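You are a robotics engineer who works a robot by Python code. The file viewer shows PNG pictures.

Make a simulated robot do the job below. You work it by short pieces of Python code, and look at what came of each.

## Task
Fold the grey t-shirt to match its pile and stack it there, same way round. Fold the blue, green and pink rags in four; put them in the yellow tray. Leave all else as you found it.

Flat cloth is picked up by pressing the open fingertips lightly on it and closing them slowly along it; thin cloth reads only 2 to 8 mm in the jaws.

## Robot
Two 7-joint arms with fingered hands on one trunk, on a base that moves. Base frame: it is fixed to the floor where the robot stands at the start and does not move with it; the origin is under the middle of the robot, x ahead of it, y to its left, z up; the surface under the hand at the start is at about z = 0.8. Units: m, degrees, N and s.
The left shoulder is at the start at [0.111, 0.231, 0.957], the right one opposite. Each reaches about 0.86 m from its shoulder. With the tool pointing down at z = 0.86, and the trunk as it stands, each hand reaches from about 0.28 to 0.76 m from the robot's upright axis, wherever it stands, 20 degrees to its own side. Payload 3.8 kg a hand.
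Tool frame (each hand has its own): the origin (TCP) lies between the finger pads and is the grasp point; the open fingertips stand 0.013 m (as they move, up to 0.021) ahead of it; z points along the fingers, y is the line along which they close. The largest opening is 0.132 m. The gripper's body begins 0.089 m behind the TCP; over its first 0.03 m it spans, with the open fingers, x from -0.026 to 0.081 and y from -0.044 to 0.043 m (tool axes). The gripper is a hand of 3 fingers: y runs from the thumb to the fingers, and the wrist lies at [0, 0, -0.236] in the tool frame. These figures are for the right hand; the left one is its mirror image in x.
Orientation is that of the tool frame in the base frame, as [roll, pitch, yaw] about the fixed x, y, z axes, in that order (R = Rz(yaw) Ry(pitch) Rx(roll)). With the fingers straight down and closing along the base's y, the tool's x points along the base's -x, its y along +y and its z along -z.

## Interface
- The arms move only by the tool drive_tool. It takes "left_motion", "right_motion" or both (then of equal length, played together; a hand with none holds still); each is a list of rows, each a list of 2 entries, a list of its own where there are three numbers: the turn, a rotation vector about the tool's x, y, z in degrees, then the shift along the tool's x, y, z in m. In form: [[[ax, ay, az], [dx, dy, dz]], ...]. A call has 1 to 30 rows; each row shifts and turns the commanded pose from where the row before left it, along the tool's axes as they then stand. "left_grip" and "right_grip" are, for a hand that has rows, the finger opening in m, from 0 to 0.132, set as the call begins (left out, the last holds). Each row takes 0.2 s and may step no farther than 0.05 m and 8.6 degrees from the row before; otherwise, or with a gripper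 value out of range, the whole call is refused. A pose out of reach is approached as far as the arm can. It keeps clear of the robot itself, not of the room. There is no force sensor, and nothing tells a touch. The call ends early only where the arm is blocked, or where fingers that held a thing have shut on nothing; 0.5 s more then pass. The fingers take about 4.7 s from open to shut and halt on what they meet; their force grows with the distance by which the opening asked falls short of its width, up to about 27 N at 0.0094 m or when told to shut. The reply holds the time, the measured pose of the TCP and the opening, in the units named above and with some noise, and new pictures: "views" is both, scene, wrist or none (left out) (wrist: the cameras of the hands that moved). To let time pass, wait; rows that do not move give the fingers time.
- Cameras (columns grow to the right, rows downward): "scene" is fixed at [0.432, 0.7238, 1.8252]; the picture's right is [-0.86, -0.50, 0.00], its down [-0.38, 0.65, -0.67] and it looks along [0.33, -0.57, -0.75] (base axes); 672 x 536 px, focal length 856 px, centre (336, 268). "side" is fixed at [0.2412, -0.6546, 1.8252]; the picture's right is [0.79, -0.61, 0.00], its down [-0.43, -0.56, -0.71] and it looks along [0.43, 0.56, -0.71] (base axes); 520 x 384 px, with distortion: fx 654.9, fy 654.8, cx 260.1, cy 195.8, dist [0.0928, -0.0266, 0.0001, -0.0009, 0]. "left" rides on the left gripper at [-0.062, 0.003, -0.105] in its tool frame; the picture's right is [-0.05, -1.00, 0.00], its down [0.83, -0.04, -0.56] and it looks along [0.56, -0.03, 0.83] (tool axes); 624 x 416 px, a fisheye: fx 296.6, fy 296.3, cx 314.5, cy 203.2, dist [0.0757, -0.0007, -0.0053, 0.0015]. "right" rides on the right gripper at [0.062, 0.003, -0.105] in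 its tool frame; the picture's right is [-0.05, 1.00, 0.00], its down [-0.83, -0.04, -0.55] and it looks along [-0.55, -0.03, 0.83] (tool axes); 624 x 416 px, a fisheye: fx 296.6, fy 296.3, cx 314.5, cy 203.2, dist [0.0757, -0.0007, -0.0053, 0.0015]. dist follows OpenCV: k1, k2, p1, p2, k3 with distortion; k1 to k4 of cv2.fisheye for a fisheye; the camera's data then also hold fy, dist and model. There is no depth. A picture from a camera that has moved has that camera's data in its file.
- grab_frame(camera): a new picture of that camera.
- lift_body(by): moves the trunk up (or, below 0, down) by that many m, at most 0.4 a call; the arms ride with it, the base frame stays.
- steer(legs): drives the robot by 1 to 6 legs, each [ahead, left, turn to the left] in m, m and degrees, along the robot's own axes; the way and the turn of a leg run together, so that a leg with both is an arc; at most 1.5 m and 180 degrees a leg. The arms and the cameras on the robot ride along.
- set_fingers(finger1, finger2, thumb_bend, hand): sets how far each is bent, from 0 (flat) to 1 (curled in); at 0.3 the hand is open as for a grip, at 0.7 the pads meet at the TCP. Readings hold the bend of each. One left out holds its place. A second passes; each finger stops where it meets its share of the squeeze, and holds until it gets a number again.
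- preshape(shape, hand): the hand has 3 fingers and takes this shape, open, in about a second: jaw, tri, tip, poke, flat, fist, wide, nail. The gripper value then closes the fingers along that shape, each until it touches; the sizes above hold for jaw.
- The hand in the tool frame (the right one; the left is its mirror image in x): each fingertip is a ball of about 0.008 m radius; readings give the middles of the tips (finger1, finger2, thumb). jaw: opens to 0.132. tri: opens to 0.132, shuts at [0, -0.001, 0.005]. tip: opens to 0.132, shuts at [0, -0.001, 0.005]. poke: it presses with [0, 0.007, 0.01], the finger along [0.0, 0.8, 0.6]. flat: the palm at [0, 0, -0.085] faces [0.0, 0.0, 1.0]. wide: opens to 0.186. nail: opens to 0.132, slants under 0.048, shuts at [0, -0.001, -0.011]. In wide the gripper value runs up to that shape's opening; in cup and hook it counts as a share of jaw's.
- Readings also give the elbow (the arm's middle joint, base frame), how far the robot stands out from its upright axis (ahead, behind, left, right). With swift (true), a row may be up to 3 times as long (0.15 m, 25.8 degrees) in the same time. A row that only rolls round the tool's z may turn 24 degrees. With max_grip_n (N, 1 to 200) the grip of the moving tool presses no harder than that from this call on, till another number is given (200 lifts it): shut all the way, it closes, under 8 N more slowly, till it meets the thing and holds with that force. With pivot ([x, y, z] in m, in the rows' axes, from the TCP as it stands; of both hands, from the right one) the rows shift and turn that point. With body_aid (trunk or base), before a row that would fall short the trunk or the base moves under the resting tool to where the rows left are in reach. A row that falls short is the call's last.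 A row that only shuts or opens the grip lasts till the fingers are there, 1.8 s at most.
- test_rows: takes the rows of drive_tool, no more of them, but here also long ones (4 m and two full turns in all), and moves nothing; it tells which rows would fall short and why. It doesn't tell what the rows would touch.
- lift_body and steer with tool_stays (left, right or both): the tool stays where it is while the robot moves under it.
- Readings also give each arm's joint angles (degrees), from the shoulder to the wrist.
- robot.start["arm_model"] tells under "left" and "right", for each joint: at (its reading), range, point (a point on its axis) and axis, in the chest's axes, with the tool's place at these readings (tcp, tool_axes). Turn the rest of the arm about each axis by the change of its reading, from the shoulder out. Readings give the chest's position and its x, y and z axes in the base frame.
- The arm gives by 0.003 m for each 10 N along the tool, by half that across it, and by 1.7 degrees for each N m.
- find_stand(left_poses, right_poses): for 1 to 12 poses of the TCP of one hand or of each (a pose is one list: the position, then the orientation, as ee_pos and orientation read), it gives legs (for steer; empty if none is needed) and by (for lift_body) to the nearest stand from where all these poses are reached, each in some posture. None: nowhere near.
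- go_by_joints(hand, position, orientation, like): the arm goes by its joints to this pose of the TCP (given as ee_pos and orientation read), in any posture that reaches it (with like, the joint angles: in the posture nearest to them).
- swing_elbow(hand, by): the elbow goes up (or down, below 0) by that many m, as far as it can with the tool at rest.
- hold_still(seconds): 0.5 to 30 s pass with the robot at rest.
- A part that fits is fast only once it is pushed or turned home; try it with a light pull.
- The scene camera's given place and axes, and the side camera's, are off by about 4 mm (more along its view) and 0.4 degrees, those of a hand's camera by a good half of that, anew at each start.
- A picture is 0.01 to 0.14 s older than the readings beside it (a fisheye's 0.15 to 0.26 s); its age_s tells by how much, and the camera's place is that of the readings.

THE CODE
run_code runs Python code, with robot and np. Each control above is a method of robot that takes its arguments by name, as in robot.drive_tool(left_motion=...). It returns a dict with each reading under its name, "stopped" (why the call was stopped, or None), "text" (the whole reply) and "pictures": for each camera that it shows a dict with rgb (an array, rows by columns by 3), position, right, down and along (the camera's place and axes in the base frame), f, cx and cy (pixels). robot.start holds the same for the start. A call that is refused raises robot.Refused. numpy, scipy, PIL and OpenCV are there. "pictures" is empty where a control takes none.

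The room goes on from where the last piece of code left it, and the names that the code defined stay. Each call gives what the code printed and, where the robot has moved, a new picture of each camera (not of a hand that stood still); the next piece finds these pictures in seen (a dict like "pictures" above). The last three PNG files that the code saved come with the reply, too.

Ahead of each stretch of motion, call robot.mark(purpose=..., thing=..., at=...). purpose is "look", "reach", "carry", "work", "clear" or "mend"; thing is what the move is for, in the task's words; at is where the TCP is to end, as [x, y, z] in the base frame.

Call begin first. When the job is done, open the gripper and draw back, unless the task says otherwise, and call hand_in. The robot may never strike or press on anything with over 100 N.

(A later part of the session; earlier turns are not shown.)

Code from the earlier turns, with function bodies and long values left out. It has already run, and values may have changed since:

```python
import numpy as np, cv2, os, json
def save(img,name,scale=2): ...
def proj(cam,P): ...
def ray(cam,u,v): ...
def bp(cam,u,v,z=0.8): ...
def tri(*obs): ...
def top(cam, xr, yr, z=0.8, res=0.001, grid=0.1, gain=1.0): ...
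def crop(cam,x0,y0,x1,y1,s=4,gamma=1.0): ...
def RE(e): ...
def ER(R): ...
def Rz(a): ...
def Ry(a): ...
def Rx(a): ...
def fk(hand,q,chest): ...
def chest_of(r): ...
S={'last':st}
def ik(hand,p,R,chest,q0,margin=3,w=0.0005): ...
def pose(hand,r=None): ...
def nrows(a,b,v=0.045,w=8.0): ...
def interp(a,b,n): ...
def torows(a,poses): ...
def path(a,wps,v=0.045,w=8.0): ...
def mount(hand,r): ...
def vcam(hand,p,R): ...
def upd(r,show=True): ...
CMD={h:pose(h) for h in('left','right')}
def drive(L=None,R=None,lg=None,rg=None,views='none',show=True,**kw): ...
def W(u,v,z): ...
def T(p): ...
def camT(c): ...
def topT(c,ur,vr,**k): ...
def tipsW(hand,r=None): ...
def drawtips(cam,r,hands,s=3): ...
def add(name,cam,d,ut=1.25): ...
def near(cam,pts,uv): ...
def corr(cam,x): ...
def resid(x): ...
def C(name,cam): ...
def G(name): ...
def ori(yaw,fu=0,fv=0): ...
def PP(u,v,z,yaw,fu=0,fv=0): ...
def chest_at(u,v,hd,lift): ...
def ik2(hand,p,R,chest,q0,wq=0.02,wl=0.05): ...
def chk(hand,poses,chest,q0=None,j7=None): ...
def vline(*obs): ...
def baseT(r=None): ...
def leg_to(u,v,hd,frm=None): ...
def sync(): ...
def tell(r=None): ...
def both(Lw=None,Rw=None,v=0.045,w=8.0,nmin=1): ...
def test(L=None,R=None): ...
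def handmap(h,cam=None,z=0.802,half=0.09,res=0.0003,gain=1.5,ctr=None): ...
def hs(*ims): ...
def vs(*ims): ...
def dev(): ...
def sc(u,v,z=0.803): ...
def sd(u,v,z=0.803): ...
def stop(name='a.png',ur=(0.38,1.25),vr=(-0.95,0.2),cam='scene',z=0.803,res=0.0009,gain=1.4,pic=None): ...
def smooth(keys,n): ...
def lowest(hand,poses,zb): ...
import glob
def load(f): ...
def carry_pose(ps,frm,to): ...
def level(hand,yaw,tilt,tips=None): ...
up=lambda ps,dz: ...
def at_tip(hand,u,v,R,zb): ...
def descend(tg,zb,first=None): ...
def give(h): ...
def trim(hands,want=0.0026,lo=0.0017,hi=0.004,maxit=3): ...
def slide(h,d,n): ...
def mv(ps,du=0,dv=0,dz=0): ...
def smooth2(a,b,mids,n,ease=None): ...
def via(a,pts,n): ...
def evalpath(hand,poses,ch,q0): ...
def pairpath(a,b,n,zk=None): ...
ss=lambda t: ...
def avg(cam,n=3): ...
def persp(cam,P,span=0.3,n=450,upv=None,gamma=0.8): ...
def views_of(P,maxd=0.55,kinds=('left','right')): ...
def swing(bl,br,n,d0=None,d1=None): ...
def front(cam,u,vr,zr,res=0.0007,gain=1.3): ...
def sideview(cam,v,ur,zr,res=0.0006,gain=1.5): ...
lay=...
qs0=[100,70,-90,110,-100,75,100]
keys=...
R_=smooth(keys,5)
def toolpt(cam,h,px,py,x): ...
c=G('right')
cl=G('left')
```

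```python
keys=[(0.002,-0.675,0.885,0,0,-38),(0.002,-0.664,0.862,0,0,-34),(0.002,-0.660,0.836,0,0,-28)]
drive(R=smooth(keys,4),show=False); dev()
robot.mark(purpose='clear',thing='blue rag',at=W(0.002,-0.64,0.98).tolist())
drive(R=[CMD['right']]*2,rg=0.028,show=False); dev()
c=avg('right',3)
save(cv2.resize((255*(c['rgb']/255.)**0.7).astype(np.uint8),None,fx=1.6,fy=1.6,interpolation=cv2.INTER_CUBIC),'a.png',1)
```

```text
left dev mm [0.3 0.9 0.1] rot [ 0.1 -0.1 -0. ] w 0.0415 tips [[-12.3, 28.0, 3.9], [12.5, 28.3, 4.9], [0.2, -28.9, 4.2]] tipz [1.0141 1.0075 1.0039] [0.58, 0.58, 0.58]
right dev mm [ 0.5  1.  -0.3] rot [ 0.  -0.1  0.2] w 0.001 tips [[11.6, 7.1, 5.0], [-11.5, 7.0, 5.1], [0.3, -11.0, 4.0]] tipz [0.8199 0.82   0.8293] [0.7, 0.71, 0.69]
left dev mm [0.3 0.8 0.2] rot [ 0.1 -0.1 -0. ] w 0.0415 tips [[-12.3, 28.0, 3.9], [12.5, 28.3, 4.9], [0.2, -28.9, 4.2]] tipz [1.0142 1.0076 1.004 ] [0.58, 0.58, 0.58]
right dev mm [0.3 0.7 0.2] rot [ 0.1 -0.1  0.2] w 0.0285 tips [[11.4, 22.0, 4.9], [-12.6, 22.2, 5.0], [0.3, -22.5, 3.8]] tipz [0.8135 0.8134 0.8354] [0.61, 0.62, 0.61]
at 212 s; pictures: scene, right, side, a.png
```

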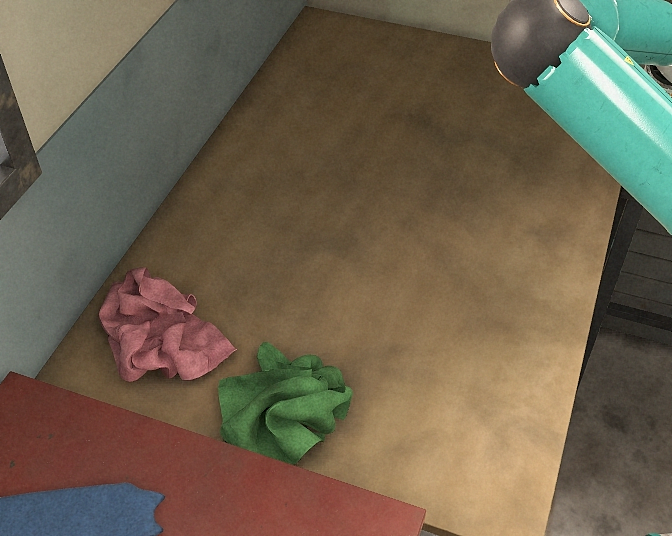

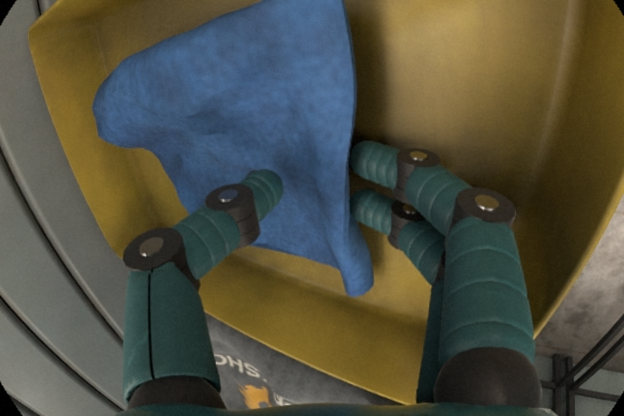

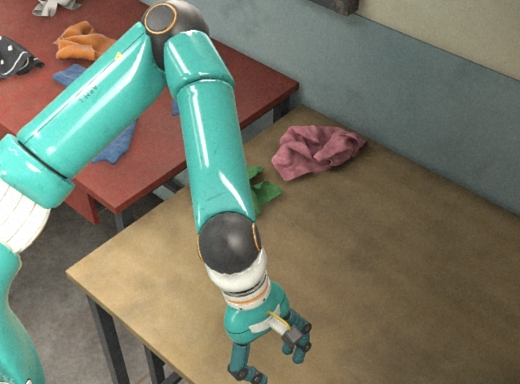

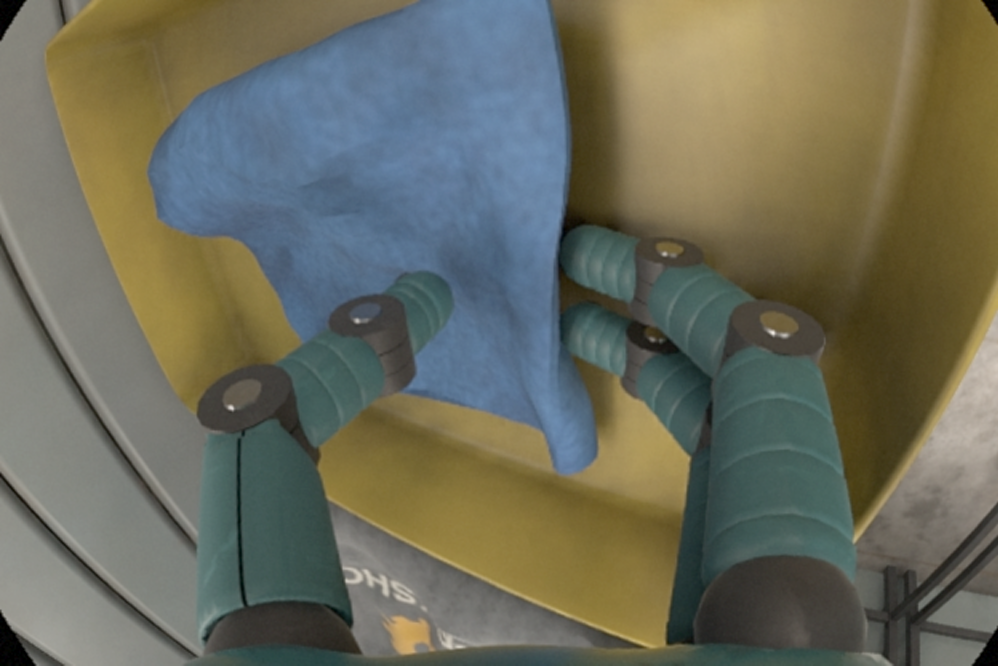

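```python
keys=[(0.002,-0.660,0.836,0,0,-28),(0.002,-0.645,0.836,0,0,-15),(0.003,-0.633,0.862,0,0,-13),(0.008,-0.628,0.92,0,0,-10),(0.02,-0.625,1.0,0,0,-8)]
R_=smooth(keys,8)
drive(R=R_,show=False); tell()
c=avg('right',3)
save(cv2.resize((255*(c['rgb']/255.)**0.7).astype(np.uint8),None,fx=1.6,fy=1.6,interpolation=cv2.INTER_CUBIC),'a.png',1)
save(topT(c,(-0.12,0.2),(-0.92,-0.55),z=0.815,res=0.0006,gain=1.4,grid=0.05),'b.png',1)
import linecache
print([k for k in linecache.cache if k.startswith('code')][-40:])
```

```text
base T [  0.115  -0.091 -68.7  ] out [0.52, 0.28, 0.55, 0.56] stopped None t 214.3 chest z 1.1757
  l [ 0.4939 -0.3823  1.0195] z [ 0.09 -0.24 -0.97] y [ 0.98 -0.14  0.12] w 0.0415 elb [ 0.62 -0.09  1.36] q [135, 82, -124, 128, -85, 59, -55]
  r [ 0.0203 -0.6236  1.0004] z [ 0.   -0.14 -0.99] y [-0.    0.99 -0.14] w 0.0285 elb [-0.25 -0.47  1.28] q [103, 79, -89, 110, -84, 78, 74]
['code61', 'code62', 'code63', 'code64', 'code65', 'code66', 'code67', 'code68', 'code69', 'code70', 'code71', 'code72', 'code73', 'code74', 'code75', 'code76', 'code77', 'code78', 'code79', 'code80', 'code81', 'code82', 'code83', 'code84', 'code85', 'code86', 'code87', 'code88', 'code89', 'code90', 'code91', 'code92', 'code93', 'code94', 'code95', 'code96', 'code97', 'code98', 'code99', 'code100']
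at 214 s; pictures: scene, right, side, a.png, b.png
```

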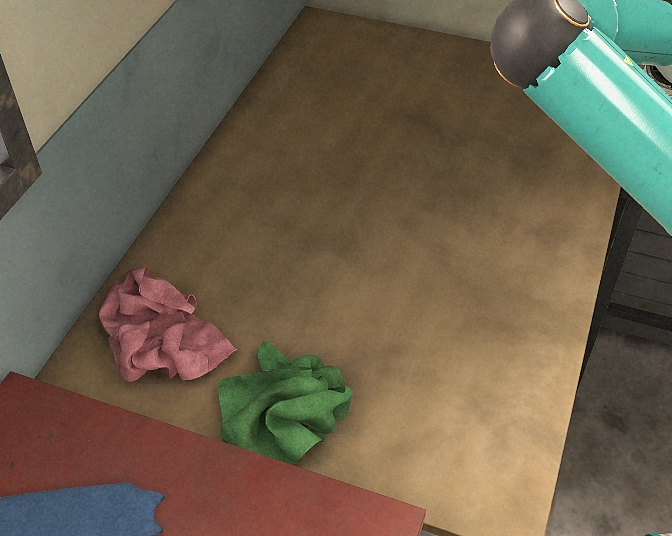

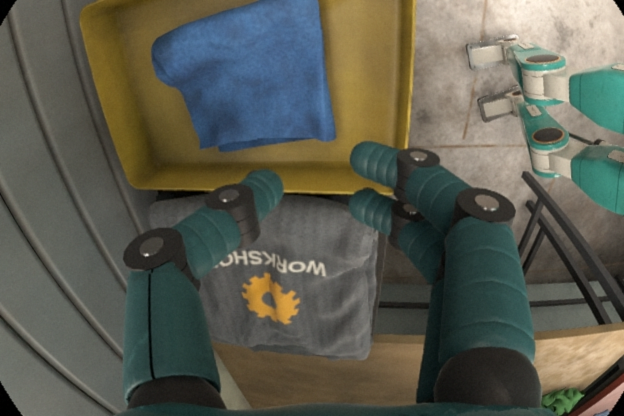

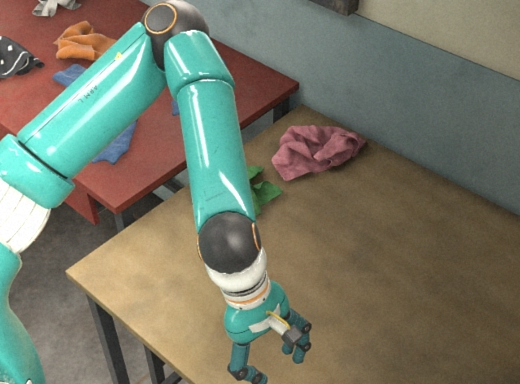

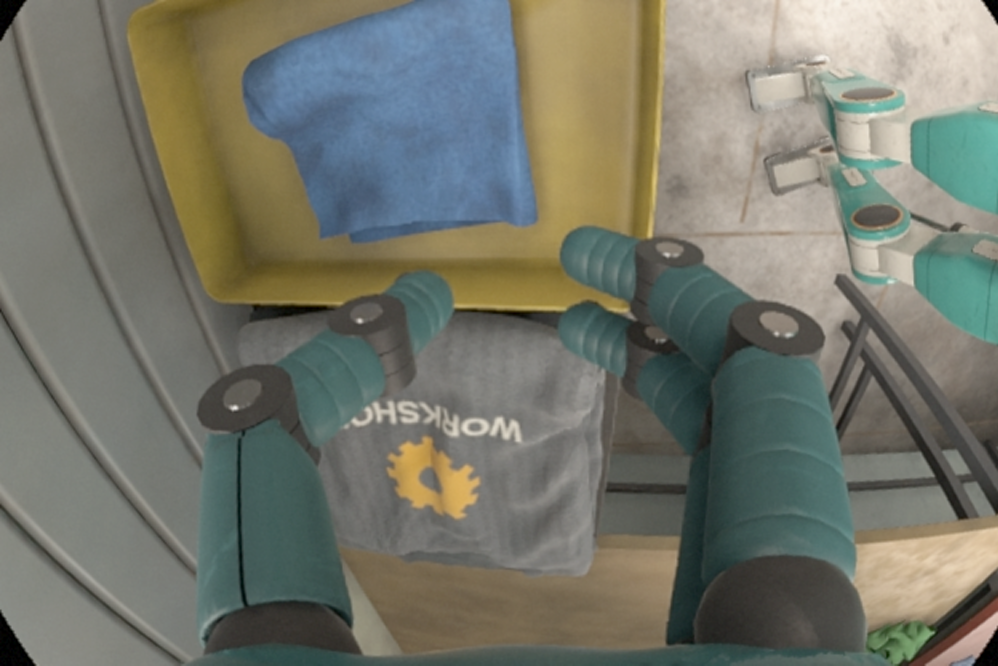

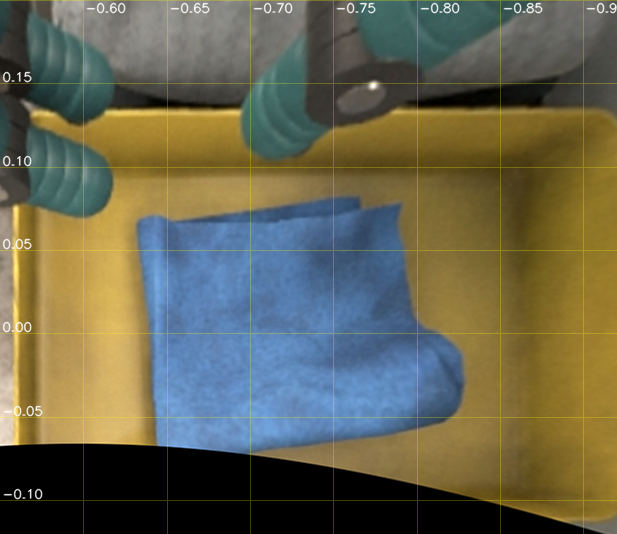

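```python
fs=sorted(glob.glob('pics/*_right.json'))[-12:]
for f in fs:
    j=json.load(open(f)); print(f,T(np.array(j['position'])).round(3) if 'position' in j else None)
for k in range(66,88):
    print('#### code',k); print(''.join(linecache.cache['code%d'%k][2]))
```

```text
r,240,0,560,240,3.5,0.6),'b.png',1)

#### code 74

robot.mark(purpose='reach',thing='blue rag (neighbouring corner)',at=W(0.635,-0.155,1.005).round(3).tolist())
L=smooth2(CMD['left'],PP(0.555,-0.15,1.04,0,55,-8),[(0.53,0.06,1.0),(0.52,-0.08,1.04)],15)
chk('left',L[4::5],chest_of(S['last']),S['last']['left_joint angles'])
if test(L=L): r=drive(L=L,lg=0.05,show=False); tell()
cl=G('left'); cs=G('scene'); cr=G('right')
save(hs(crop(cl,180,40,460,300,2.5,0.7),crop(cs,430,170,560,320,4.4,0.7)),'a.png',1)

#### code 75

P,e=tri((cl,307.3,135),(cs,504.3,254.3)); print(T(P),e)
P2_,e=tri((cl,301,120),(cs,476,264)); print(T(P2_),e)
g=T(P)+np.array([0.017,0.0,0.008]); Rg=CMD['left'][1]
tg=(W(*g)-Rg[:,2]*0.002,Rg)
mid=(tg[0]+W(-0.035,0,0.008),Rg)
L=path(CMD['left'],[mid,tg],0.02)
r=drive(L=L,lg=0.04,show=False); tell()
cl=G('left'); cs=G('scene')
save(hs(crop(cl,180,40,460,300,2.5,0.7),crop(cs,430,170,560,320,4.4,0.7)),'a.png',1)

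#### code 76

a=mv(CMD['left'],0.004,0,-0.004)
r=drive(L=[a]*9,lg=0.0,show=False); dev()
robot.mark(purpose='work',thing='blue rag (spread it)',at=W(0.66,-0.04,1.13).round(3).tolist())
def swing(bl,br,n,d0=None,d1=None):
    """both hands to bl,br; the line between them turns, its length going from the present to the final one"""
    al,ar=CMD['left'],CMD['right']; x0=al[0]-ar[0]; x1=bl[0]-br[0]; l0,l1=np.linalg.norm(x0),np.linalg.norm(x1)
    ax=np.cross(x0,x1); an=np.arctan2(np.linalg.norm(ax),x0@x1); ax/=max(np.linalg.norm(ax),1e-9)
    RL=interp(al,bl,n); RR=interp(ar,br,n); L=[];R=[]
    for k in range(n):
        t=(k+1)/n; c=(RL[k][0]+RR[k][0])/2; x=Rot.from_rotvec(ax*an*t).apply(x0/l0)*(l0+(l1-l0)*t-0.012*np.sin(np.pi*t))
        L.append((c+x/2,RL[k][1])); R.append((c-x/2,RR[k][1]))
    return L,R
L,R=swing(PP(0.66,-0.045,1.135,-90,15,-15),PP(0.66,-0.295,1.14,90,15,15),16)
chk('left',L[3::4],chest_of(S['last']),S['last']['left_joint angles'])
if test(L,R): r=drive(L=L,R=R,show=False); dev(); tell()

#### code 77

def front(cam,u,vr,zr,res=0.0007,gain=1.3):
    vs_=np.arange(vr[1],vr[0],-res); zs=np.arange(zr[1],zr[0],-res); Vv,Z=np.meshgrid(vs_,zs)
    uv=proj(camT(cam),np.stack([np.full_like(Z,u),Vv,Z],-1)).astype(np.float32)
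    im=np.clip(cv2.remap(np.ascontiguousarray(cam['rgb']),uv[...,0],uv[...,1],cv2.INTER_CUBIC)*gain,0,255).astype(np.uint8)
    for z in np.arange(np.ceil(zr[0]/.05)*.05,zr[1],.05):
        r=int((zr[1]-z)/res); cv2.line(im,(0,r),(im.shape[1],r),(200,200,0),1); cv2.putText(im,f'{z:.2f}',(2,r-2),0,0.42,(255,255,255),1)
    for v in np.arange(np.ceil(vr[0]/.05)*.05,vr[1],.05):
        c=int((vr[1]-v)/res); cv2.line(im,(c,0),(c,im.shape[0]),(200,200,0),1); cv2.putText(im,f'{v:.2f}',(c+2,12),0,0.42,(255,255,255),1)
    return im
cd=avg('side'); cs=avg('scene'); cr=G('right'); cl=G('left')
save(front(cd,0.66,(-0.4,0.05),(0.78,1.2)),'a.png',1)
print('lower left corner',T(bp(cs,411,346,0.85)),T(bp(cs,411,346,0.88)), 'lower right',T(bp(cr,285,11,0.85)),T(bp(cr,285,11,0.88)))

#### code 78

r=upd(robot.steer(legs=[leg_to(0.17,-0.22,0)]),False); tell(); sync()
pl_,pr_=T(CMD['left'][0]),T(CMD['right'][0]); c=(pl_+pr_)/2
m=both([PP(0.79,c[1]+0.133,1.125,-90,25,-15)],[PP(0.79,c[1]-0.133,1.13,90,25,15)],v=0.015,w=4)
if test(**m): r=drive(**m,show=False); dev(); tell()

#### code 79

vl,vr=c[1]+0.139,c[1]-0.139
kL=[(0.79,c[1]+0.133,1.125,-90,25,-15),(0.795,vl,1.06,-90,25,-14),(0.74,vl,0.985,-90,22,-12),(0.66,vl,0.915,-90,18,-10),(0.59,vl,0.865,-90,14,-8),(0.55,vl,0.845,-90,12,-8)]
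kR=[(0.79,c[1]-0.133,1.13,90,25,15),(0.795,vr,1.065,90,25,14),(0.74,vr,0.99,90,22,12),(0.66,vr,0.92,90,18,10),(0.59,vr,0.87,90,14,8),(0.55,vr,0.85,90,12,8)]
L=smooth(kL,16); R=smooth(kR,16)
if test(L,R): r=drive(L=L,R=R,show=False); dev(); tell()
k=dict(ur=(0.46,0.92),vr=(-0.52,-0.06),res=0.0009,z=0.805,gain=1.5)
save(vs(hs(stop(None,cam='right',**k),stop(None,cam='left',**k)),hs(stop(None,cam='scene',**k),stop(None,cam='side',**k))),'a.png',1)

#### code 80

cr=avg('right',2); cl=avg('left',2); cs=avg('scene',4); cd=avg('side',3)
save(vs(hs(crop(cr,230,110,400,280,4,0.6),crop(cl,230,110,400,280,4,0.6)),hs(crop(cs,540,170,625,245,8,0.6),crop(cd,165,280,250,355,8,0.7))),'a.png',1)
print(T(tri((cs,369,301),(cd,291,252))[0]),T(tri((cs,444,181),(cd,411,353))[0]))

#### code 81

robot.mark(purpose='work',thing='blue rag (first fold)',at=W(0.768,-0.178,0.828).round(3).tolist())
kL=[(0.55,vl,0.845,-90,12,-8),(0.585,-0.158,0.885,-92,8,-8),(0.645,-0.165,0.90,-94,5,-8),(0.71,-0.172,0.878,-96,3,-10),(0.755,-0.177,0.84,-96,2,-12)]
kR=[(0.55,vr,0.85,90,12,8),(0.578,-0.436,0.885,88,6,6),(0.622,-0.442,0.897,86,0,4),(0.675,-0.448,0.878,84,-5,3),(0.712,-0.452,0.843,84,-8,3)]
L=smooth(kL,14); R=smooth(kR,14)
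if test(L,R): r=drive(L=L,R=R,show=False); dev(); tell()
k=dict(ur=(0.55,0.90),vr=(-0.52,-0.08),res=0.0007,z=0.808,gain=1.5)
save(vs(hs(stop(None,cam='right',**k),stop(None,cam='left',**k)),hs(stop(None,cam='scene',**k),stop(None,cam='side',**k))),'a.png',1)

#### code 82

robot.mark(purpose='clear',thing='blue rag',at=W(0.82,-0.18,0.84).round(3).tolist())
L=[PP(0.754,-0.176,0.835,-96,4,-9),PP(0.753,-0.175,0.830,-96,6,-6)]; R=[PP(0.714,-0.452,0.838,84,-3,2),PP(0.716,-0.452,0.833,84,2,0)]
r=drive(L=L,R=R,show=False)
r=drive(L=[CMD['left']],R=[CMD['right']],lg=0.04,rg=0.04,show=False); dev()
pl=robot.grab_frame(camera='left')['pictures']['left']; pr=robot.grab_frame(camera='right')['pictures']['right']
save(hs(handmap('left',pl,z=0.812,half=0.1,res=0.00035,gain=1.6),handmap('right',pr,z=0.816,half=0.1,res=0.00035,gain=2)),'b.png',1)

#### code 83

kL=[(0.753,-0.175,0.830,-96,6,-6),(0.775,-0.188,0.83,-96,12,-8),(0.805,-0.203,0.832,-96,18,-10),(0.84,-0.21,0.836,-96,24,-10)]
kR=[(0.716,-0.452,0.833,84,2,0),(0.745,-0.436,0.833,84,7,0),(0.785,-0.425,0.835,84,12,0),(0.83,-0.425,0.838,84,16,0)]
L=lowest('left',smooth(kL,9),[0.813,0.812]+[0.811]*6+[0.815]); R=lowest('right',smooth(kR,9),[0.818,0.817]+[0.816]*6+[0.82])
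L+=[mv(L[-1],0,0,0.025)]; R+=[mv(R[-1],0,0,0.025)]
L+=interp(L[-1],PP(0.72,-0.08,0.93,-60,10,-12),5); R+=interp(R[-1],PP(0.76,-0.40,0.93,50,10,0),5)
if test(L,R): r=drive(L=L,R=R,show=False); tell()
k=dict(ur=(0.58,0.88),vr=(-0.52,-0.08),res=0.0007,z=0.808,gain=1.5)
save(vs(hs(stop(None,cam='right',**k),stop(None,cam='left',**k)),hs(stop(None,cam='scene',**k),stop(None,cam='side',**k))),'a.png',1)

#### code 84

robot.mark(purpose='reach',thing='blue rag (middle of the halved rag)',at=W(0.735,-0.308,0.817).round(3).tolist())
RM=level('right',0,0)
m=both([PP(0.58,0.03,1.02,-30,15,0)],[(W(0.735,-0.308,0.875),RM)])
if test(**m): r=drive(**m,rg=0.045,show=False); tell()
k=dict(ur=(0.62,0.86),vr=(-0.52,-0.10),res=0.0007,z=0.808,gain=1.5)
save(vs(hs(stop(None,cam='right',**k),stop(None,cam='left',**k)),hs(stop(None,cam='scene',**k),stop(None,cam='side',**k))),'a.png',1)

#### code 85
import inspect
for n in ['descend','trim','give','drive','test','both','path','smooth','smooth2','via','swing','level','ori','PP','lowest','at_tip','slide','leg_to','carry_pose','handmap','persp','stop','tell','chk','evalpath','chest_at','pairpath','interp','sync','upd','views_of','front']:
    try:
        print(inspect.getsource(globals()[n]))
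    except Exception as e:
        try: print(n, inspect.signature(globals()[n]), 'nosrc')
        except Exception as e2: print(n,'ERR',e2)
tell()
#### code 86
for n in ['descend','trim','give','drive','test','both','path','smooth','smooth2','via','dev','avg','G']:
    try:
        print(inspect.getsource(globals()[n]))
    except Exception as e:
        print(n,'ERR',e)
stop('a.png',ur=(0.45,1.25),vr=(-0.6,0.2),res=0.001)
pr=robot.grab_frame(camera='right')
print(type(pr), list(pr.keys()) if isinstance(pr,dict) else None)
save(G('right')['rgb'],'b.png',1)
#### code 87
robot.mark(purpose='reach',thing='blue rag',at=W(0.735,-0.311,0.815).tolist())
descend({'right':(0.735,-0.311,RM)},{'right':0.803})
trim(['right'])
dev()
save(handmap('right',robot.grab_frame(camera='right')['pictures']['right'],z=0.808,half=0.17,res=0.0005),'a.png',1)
at 214 s; pictures: none, as the robot has not moved
```

```python
fs=sorted(glob.glob('pics/*_right.json'),key=lambda f:int(f.split('/')[1].split('_')[0]))[-14:]
for f in fs:
    j=json.load(open(f)); print(f,T(np.array(j['position'])).round(3) if 'position' in j else None)
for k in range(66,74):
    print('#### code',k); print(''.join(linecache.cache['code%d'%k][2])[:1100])
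```

```text
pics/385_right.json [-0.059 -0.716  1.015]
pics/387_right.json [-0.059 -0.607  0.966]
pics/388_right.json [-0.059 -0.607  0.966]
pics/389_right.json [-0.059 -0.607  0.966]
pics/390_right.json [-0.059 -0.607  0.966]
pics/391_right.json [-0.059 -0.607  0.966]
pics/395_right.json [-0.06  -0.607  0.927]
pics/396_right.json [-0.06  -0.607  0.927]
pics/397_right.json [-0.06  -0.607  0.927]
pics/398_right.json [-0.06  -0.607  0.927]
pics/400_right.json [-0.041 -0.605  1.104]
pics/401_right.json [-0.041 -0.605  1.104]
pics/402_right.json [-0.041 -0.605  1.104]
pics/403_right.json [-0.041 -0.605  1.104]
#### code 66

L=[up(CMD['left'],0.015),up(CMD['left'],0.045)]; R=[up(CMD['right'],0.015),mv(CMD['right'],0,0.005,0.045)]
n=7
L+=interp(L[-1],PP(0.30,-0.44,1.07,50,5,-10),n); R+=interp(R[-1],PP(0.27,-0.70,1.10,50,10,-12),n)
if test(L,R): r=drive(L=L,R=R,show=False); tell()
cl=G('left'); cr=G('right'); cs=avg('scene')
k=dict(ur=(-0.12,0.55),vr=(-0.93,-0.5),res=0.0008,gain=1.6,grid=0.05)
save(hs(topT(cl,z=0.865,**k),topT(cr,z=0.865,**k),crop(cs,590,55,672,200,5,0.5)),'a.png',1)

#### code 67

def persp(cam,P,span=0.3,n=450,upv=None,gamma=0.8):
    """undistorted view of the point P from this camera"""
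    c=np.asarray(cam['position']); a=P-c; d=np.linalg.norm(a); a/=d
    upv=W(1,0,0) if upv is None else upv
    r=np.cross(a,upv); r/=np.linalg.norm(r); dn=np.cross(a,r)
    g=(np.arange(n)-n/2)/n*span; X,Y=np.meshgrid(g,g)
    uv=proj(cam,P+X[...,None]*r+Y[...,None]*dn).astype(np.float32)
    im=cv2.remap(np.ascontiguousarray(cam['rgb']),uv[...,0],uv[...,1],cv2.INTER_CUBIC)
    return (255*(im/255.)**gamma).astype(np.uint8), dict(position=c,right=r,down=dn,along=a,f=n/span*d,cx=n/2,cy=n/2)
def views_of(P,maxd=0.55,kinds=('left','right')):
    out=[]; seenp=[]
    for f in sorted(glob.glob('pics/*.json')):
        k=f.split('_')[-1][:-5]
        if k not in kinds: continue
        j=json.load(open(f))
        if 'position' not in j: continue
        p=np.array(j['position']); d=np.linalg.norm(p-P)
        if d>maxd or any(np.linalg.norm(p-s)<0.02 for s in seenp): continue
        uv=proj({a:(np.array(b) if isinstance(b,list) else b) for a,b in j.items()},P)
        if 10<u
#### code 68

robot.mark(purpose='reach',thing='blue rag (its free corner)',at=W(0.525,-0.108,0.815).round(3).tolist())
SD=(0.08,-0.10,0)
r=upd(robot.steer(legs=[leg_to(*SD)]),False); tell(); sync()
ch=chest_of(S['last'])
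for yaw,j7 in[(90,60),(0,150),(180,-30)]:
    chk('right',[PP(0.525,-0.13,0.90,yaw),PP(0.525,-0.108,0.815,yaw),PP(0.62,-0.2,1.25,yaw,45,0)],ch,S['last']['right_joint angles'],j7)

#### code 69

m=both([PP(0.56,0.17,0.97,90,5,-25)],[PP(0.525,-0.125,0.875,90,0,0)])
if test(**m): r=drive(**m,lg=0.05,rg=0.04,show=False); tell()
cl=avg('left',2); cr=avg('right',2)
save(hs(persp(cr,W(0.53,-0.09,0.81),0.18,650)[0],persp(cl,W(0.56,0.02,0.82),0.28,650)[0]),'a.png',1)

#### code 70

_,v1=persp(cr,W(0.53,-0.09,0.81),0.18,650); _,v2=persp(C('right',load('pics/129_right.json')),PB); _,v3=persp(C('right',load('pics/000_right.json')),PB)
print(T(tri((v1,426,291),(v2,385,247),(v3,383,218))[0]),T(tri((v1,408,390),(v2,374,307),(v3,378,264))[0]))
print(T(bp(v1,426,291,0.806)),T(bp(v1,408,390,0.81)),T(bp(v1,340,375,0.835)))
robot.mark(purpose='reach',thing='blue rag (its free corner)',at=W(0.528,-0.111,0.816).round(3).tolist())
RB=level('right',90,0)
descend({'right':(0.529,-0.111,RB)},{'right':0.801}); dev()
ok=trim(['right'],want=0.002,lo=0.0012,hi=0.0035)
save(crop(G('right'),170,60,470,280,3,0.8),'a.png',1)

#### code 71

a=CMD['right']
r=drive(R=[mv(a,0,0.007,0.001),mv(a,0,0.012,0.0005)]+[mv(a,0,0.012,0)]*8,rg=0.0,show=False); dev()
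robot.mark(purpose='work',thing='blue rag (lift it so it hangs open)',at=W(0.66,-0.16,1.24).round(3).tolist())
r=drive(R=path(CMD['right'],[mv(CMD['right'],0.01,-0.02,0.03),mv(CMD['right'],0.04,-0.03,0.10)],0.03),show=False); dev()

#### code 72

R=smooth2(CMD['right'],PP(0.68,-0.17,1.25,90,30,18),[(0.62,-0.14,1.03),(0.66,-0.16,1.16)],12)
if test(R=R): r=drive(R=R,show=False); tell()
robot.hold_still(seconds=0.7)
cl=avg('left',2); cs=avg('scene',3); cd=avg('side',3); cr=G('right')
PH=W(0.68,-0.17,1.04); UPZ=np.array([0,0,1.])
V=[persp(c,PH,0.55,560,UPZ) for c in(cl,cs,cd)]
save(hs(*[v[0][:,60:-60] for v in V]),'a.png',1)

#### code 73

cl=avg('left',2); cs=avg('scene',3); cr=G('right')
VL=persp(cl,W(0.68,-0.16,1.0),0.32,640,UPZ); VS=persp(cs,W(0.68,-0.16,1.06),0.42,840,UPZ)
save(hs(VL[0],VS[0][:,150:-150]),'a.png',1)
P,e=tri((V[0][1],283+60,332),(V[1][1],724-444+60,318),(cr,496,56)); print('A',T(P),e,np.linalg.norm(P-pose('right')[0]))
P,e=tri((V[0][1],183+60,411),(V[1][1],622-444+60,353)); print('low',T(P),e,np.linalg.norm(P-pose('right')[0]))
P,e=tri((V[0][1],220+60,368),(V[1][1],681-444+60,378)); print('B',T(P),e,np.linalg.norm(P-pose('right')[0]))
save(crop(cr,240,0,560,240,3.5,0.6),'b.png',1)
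at 214 s; pictures: none, as the robot has not moved
```

```python
c1=C('right',load('pics/397_right.json')); c2=C('right',load('pics/402_right.json'))
save(hs(crop(c1,70,0,390,320,2,0.7),crop(c2,120,0,360,170,3,0.7)),'a.png',1)
for nm,a,b in [('bulge tip',(94,108),(152,54)),('bulge inner',(103,142),(160,80)),('notch',(150,150),(180,90))]:
    P,e=tri((c1,*a),(c2,*b)); print(nm,T(P).round(3),e)
PG=W(0.865,0.05,0.82)
print(views_of(PG,0.6))
save(hs(persp(avg('scene',5),PG,0.26,650)[0],persp(C('side',load(sorted(glob.glob('pics/*_side.json'))[-12])),PG,0.26,650)[0]),'b.png',1)
```

```text
bulge tip [-0.037 -0.794  0.856] [0.001 0.001]
bulge inner [-0.014 -0.79   0.859] [0.0015 0.0015]
notch [ 0.004 -0.79   0.829] [0.0009 0.0009]
[(np.float64(0.28), 'pics/134_left.json', 'left'), (np.float64(0.31), 'pics/300_left.json', 'left'), (np.float64(0.41), 'pics/217_right.json', 'right'), (np.float64(0.43), 'pics/221_right.json', 'right'), (np.float64(0.44), 'pics/211_left.json', 'left'), (np.float64(0.44), 'pics/270_left.json', 'left'), (np.float64(0.45), 'pics/069_left.json', 'left'), (np.float64(0.45), 'pics/213_right.json', 'right'), (np.float64(0.45), 'pics/248_left.json', 'left'), (np.float64(0.46), 'pics/074_left.json', 'left'), (np.float64(0.47), 'pics/133_right.json', 'right'), (np.float64(0.5), 'pics/254_left.json', 'left'), (np.float64(0.5), 'pics/266_left.json', 'left'), (np.float64(0.51), 'pics/355_right.json', 'right'), (np.float64(0.52), 'pics/243_left.json', 'left'), (np.float64(0.54), 'pics/208_left.json', 'left'), (np.float64(0.56), 'pics/019_left.json', 'left'), (np.float64(0.56), 'pics/299_right.json', 'right'), (np.float64(0.59), 'pics/026_left.json', 'left'), (np.float64(0.59), 'pics/152_left.json', 'left'), (np.float64(0.6), 'pics/000_right.json', 'right')]
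at 214 s; pictures: a.png, b.png
```

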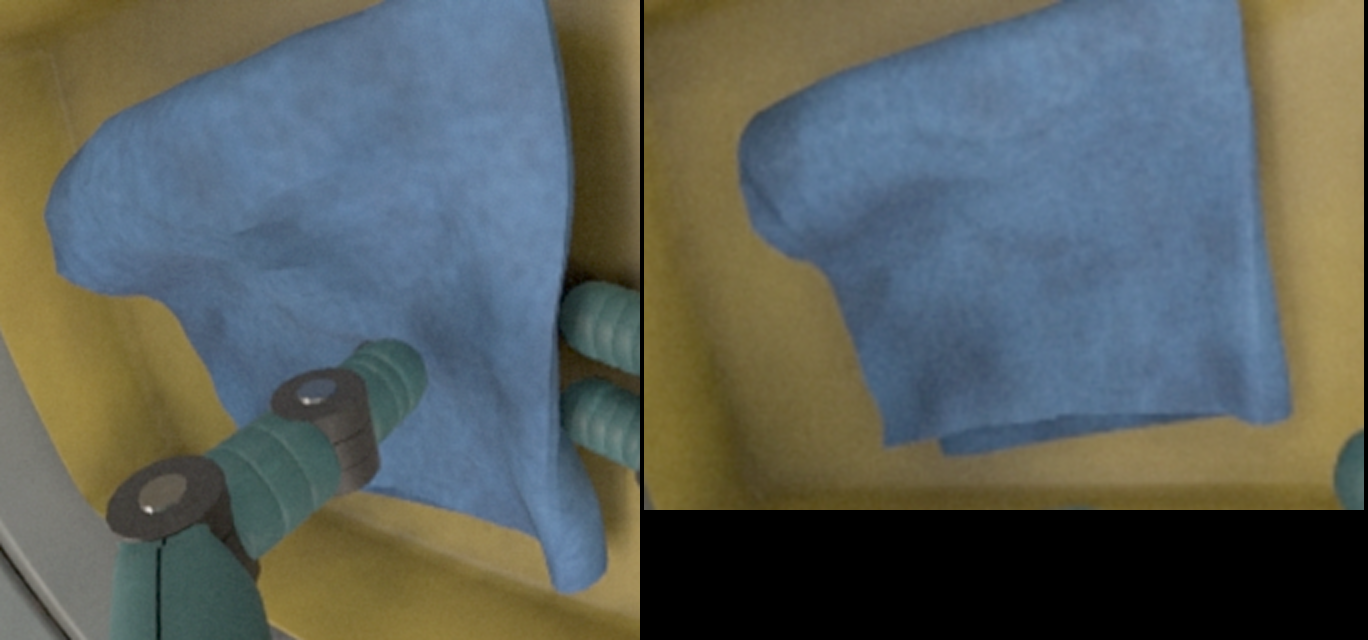

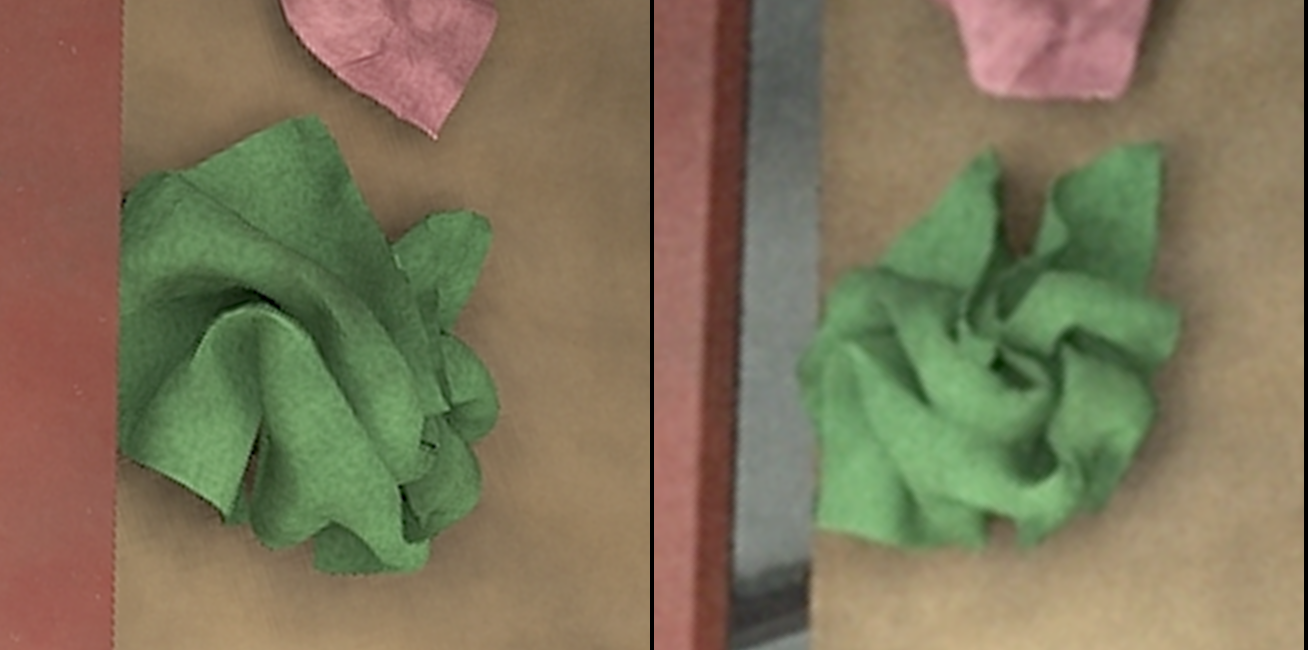

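```python
PG=W(0.865,0.05,0.82)
VG={}
ims=[]
for f,k in [('pics/134_left.json','left'),('pics/300_left.json','left'),('pics/217_right.json','right'),('pics/221_right.json','right'),('pics/211_left.json','left'),('pics/069_left.json','left')]:
    c=C(k,load(f)); im,vc=persp(c,PG,0.26,480,gamma=0.7); VG[f[5:8]]=vc; im=im.copy(); cv2.putText(im,f[5:8]+str(T(np.array(c['position'])).round(2)),(5,18),0,0.5,(255,255,255),1); ims.append(im)
save(vs(hs(*ims[:3]),hs(*ims[3:])),'a.png',1)
cs=avg('scene',10); im,vsn=persp(cs,PG,0.24,1000,gamma=0.65)
bl=cv2.GaussianBlur(im,(0,0),6); save(np.clip(im*1.8-bl*0.8,0,255).astype(np.uint8),'b.png',1)
```

```text
at 214 s; pictures: a.png, b.png
```

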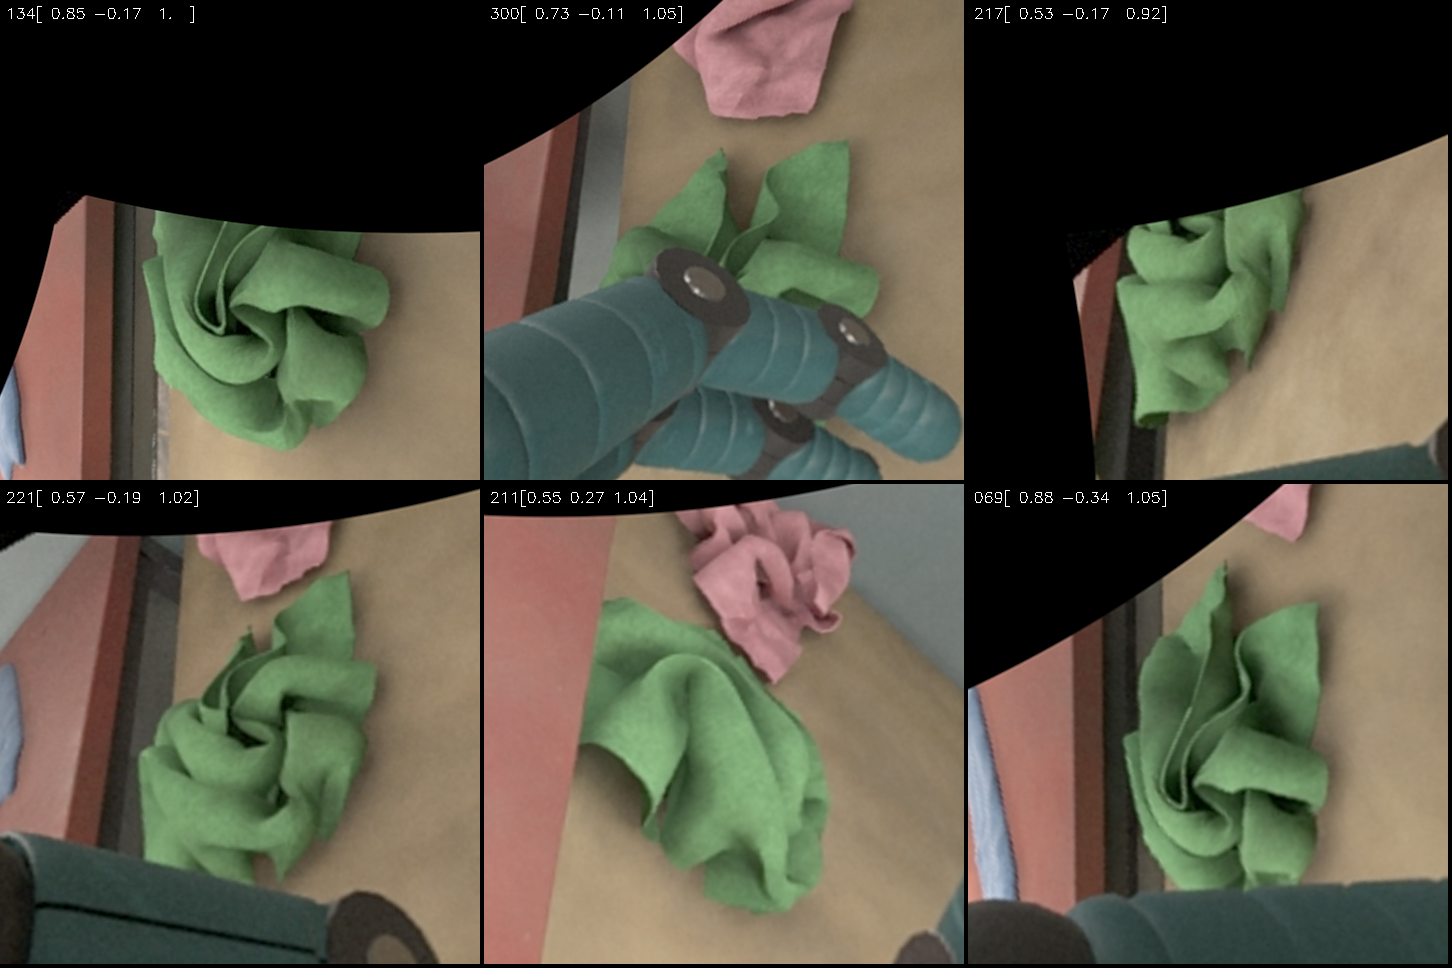

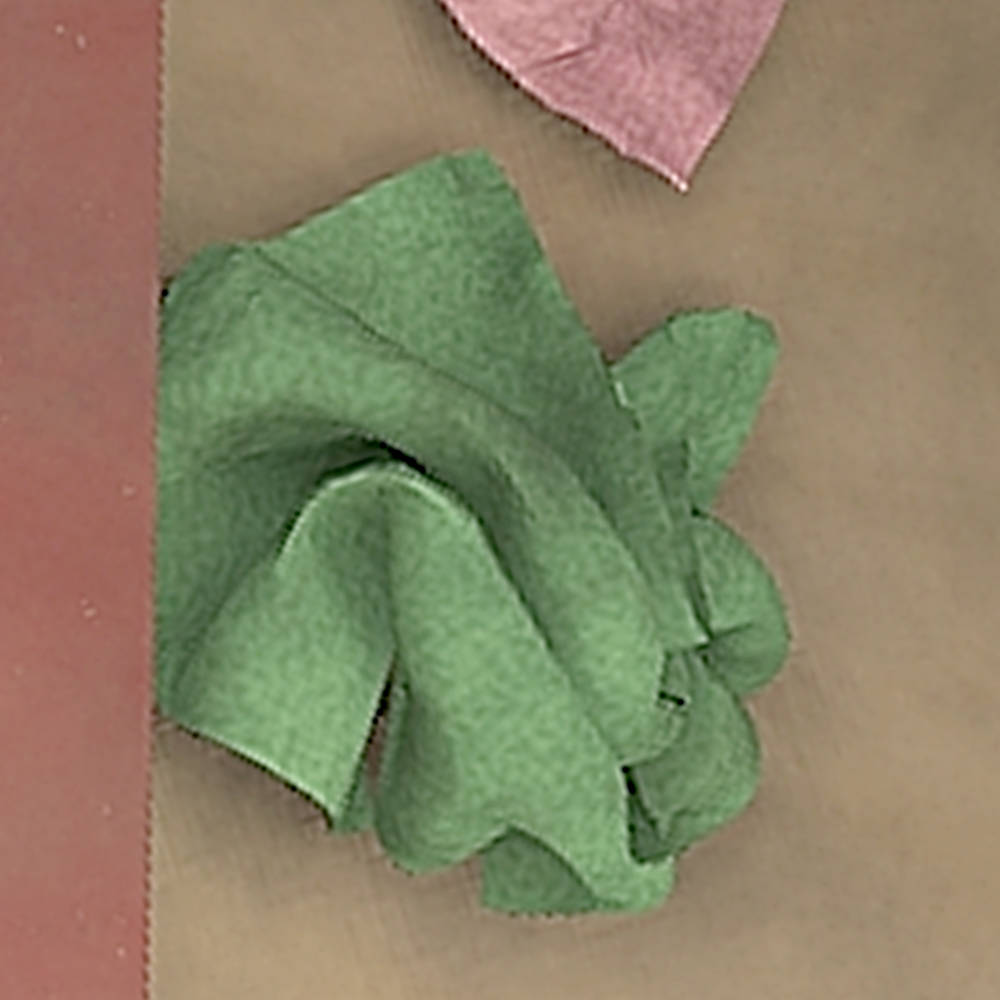

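```python
def tt(nm,*o):
    P,e=tri(*o); print(nm,T(P).round(4),np.round(e,4)); return T(P)
A_=tt('A',(VG['300'],238,150),(VG['069'],256,79),(VG['221'],249,143))
B_=tt('B',(VG['300'],364,141),(VG['069'],350,120),(VG['221'],349,87))
tt('B hump',(VG['300'],283,170),(VG['069'],270,155),(VG['221'],275,133))
tt('U',(VG['134'],222,332),(VG['069'],215,322))
print('A in scene',proj(vsn,W(*A_)),'B',proj(vsn,W(*B_)))
ims=[]
for f,k in [('pics/300_left.json','left'),('pics/069_left.json','left'),('pics/221_right.json','right')]:
    c=C(k,load(f)); im,vc=persp(c,W(0.915,0.02,0.815),0.15,480,gamma=0.65); VG['z'+f[5:8]]=vc; ims.append(im)
im2=[persp(cs,W(0.915,0.02,0.815),0.15,480,gamma=0.65)[0]]
for f,k in [('pics/074_left.json','left'),('pics/133_right.json','right')]:
    c=C(k,load(f)); im,vc=persp(c,W(0.915,0.02,0.815),0.15,480,gamma=0.65); VG['z'+f[5:8]]=vc; im2.append(im); print(f,T(np.array(c['position'])))
save(vs(hs(*ims),hs(*im2)),'a.png',1)
```

```text
A [0.9492 0.0573 0.8066] [0.0127 0.0044 0.0092]
B [ 0.9207 -0.0256  0.8056] [0.0113 0.0034 0.009 ]
B hump [0.9058 0.0144 0.8248] [0.0104 0.0034 0.008 ]
U [0.8205 0.0397 0.8406] [0.0025 0.0025]
A in scene [446.83296795 177.84286843] B [729.25127271 339.28288937]
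pics/074_left.json [ 0.99644715 -0.33650453  1.03913406]
pics/133_right.json [ 0.50158428 -0.18551713  0.99641522]
at 214 s; pictures: a.png
```

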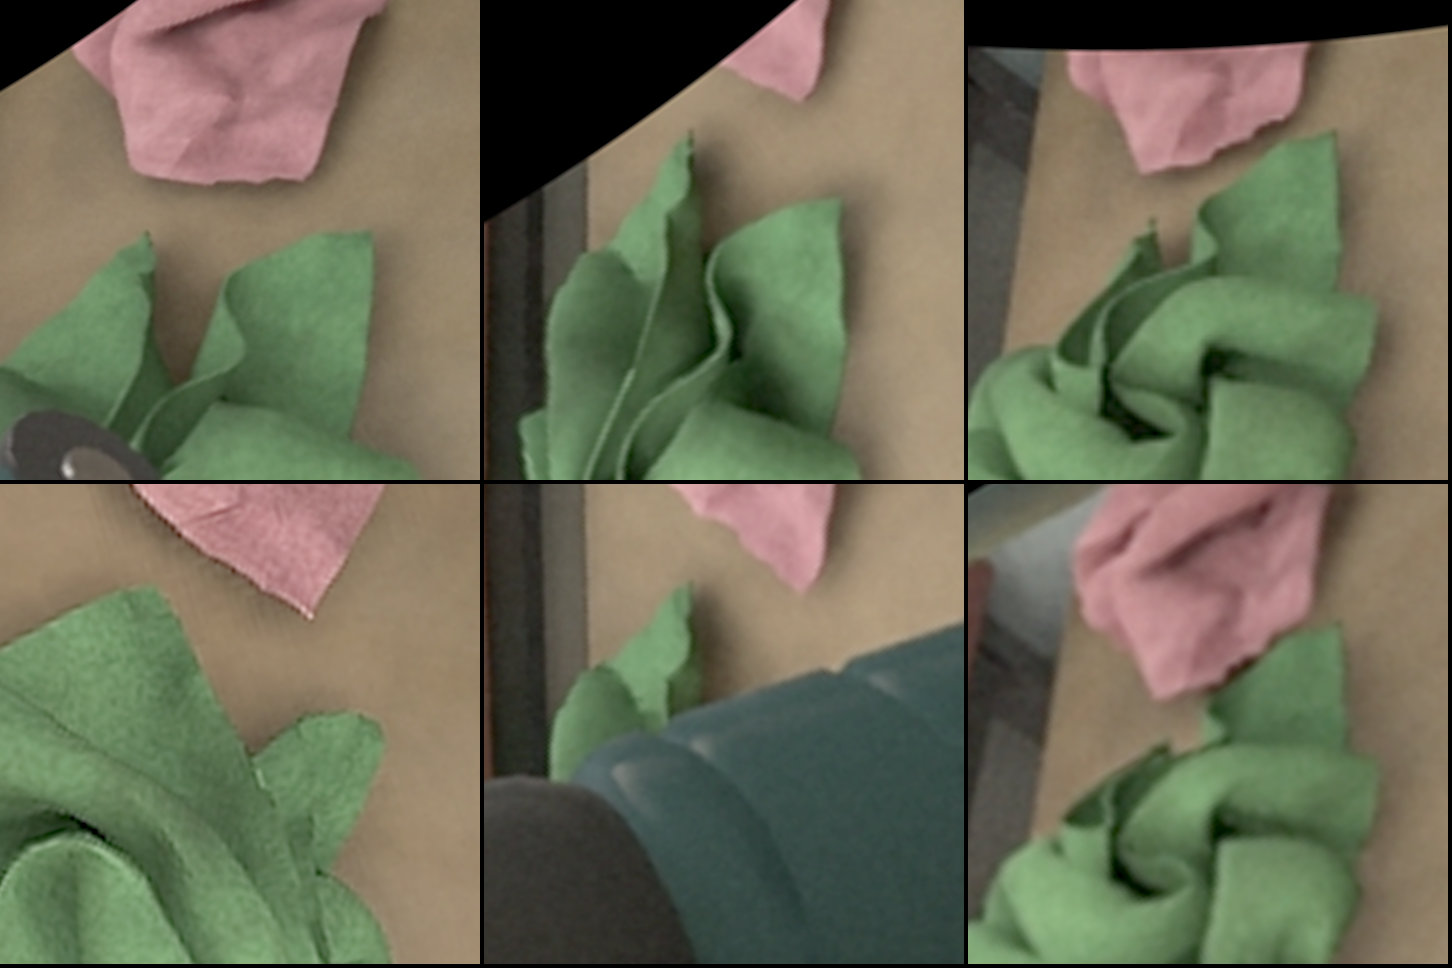

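```python
qL=S['last']['left_joint angles']; qR=[98,35,-96,66,-76,70,138]
pickL=[PP(0.93,0.062,0.89,-180,12,0),PP(0.93,0.062,0.812,-180,12,0),PP(0.92,0.11,0.87,-165,14,-8)]
pickR=[PP(0.905,-0.10,0.89,0,12,0),PP(0.905,-0.016,0.815,0,12,0)]
def pipe(vc,uf):
    L=[PP(uf-0.03,vc+0.13,1.13,-90,25,-15),PP(uf,vc+0.139,1.06,-90,25,-14),PP(uf-0.135,vc+0.139,0.915,-90,18,-10),PP(uf-0.245,vc+0.139,0.845,-90,12,-8),PP(uf-0.15,vc+0.139,0.90,-90,5,-8),PP(uf-0.03,vc+0.139,0.83,-90,8,-8),PP(uf+0.045,vc+0.11,0.835,-90,24,-8)]
    R=[PP(uf-0.03,vc-0.13,1.13,90,25,15),PP(uf,vc-0.139,1.06,90,25,14),PP(uf-0.135,vc-0.139,0.915,90,18,10),PP(uf-0.245,vc-0.139,0.845,90,12,8),PP(uf-0.15,vc-0.139,0.90,90,5,8),PP(uf-0.03,vc-0.139,0.83,90,8,8),PP(uf+0.045,vc-0.11,0.835,90,24,8),PP(uf-0.06,vc,0.815,180,0,0),PP(uf-0.06,vc,1.05,180,10,0)]
    return L,R
for lift in (0.23,0.15,0.10,0.05):
    for b in [(0.27,-0.04,0),(0.27,-0.08,0)]:
        ch=chest_at(*b,lift); L,R=pipe(-0.14,0.86)
        a=evalpath('left',pickL,ch,[100,30,-100,60,-80,60,90]); bb=evalpath('right',pickR,ch,qR)
        c=evalpath('left',L,ch,[110,60,-100,90,-80,60,0]); d=evalpath('right',R,ch,[110,60,-100,90,-80,60,50])
        print(lift,b,'pick %.1f %.1f'%(a[0],bb[0]),'j4',a[2][3].round(),bb[2][3].round(),'lay %.1f %.1f'%(c[0],d[0]),c[2].round(),d[2].round())
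    w,el,mg=evalpath('right',lay,chest_at(0.11,-0.05,-68,lift),qs0); print('   tray',round(w,1),mg.round())
```

```text
0.23 (0.27, -0.04, 0) pick 0.0 0.0 j4 47.0 35.0 lay 0.0 0.0 [47. 54. 53. 13. 43. 45. 56.] [51. 60. 60.  3. 45. 34. 93.]
0.23 (0.27, -0.08, 0) pick 0.0 14.7 j4 51.0 10.0 lay 0.0 0.0 [49. 60. 55.  9. 42. 45. 53.] [50. 58. 59.  3. 43. 34. 85.]
   tray 0.0 [53. 65. 57. 21. 24. 27. 74.]
0.15 (0.27, -0.04, 0) pick 0.0 0.0 j4 63.0 54.0 lay 0.0 9.7 [36. 63. 58.  5. 57. 35. 60.] [ 36.  53.  62.   1.  56.   3. 109.]
0.15 (0.27, -0.08, 0) pick 0.0 0.0 j4 65.0 44.0 lay 0.1 12.5 [37. 69. 59.  1. 56. 35. 57.] [ 35.  59.  62.   1.  55.   1. 100.]
   tray 0.0 [36. 56. 54. 16. 33. 18. 78.]
0.1 (0.27, -0.04, 0) pick 0.0 0.0 j4 63.0 61.0 lay 0.0 15.9 [28. 67. 61.  3. 62. 28. 60.] [ 27.  49.  64.   1.  62.   9. 103.]
0.1 (0.27, -0.08, 0) pick 0.0 0.0 j4 62.0 52.0 lay 3.7 19.2 [29. 68. 65.  1. 60.  1. 56.] [26. 56. 63.  1. 61.  1. 93.]
   tray 0.0 [26. 53. 53. 15. 40. 11. 81.]
0.05 (0.27, -0.04, 0) pick 0.0 0.1 j4 61.0 65.0 lay 0.0 50.2 [20. 71. 64.  3. 64. 21. 58.] [ 16.   1.  57.   1.  84.  18. 104.]
0.05 (0.27, -0.08, 0) pick 0.0 0.0 j4 60.0 56.0 lay 4.3 19.7 [21. 70. 66.  1. 64.  1. 55.] [17. 54. 63.  1. 66.  1. 86.]
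   tray 0.0 [16. 51. 53. 14. 47.  5. 85.]
at 214 s; pictures: none, as the robot has not moved
```

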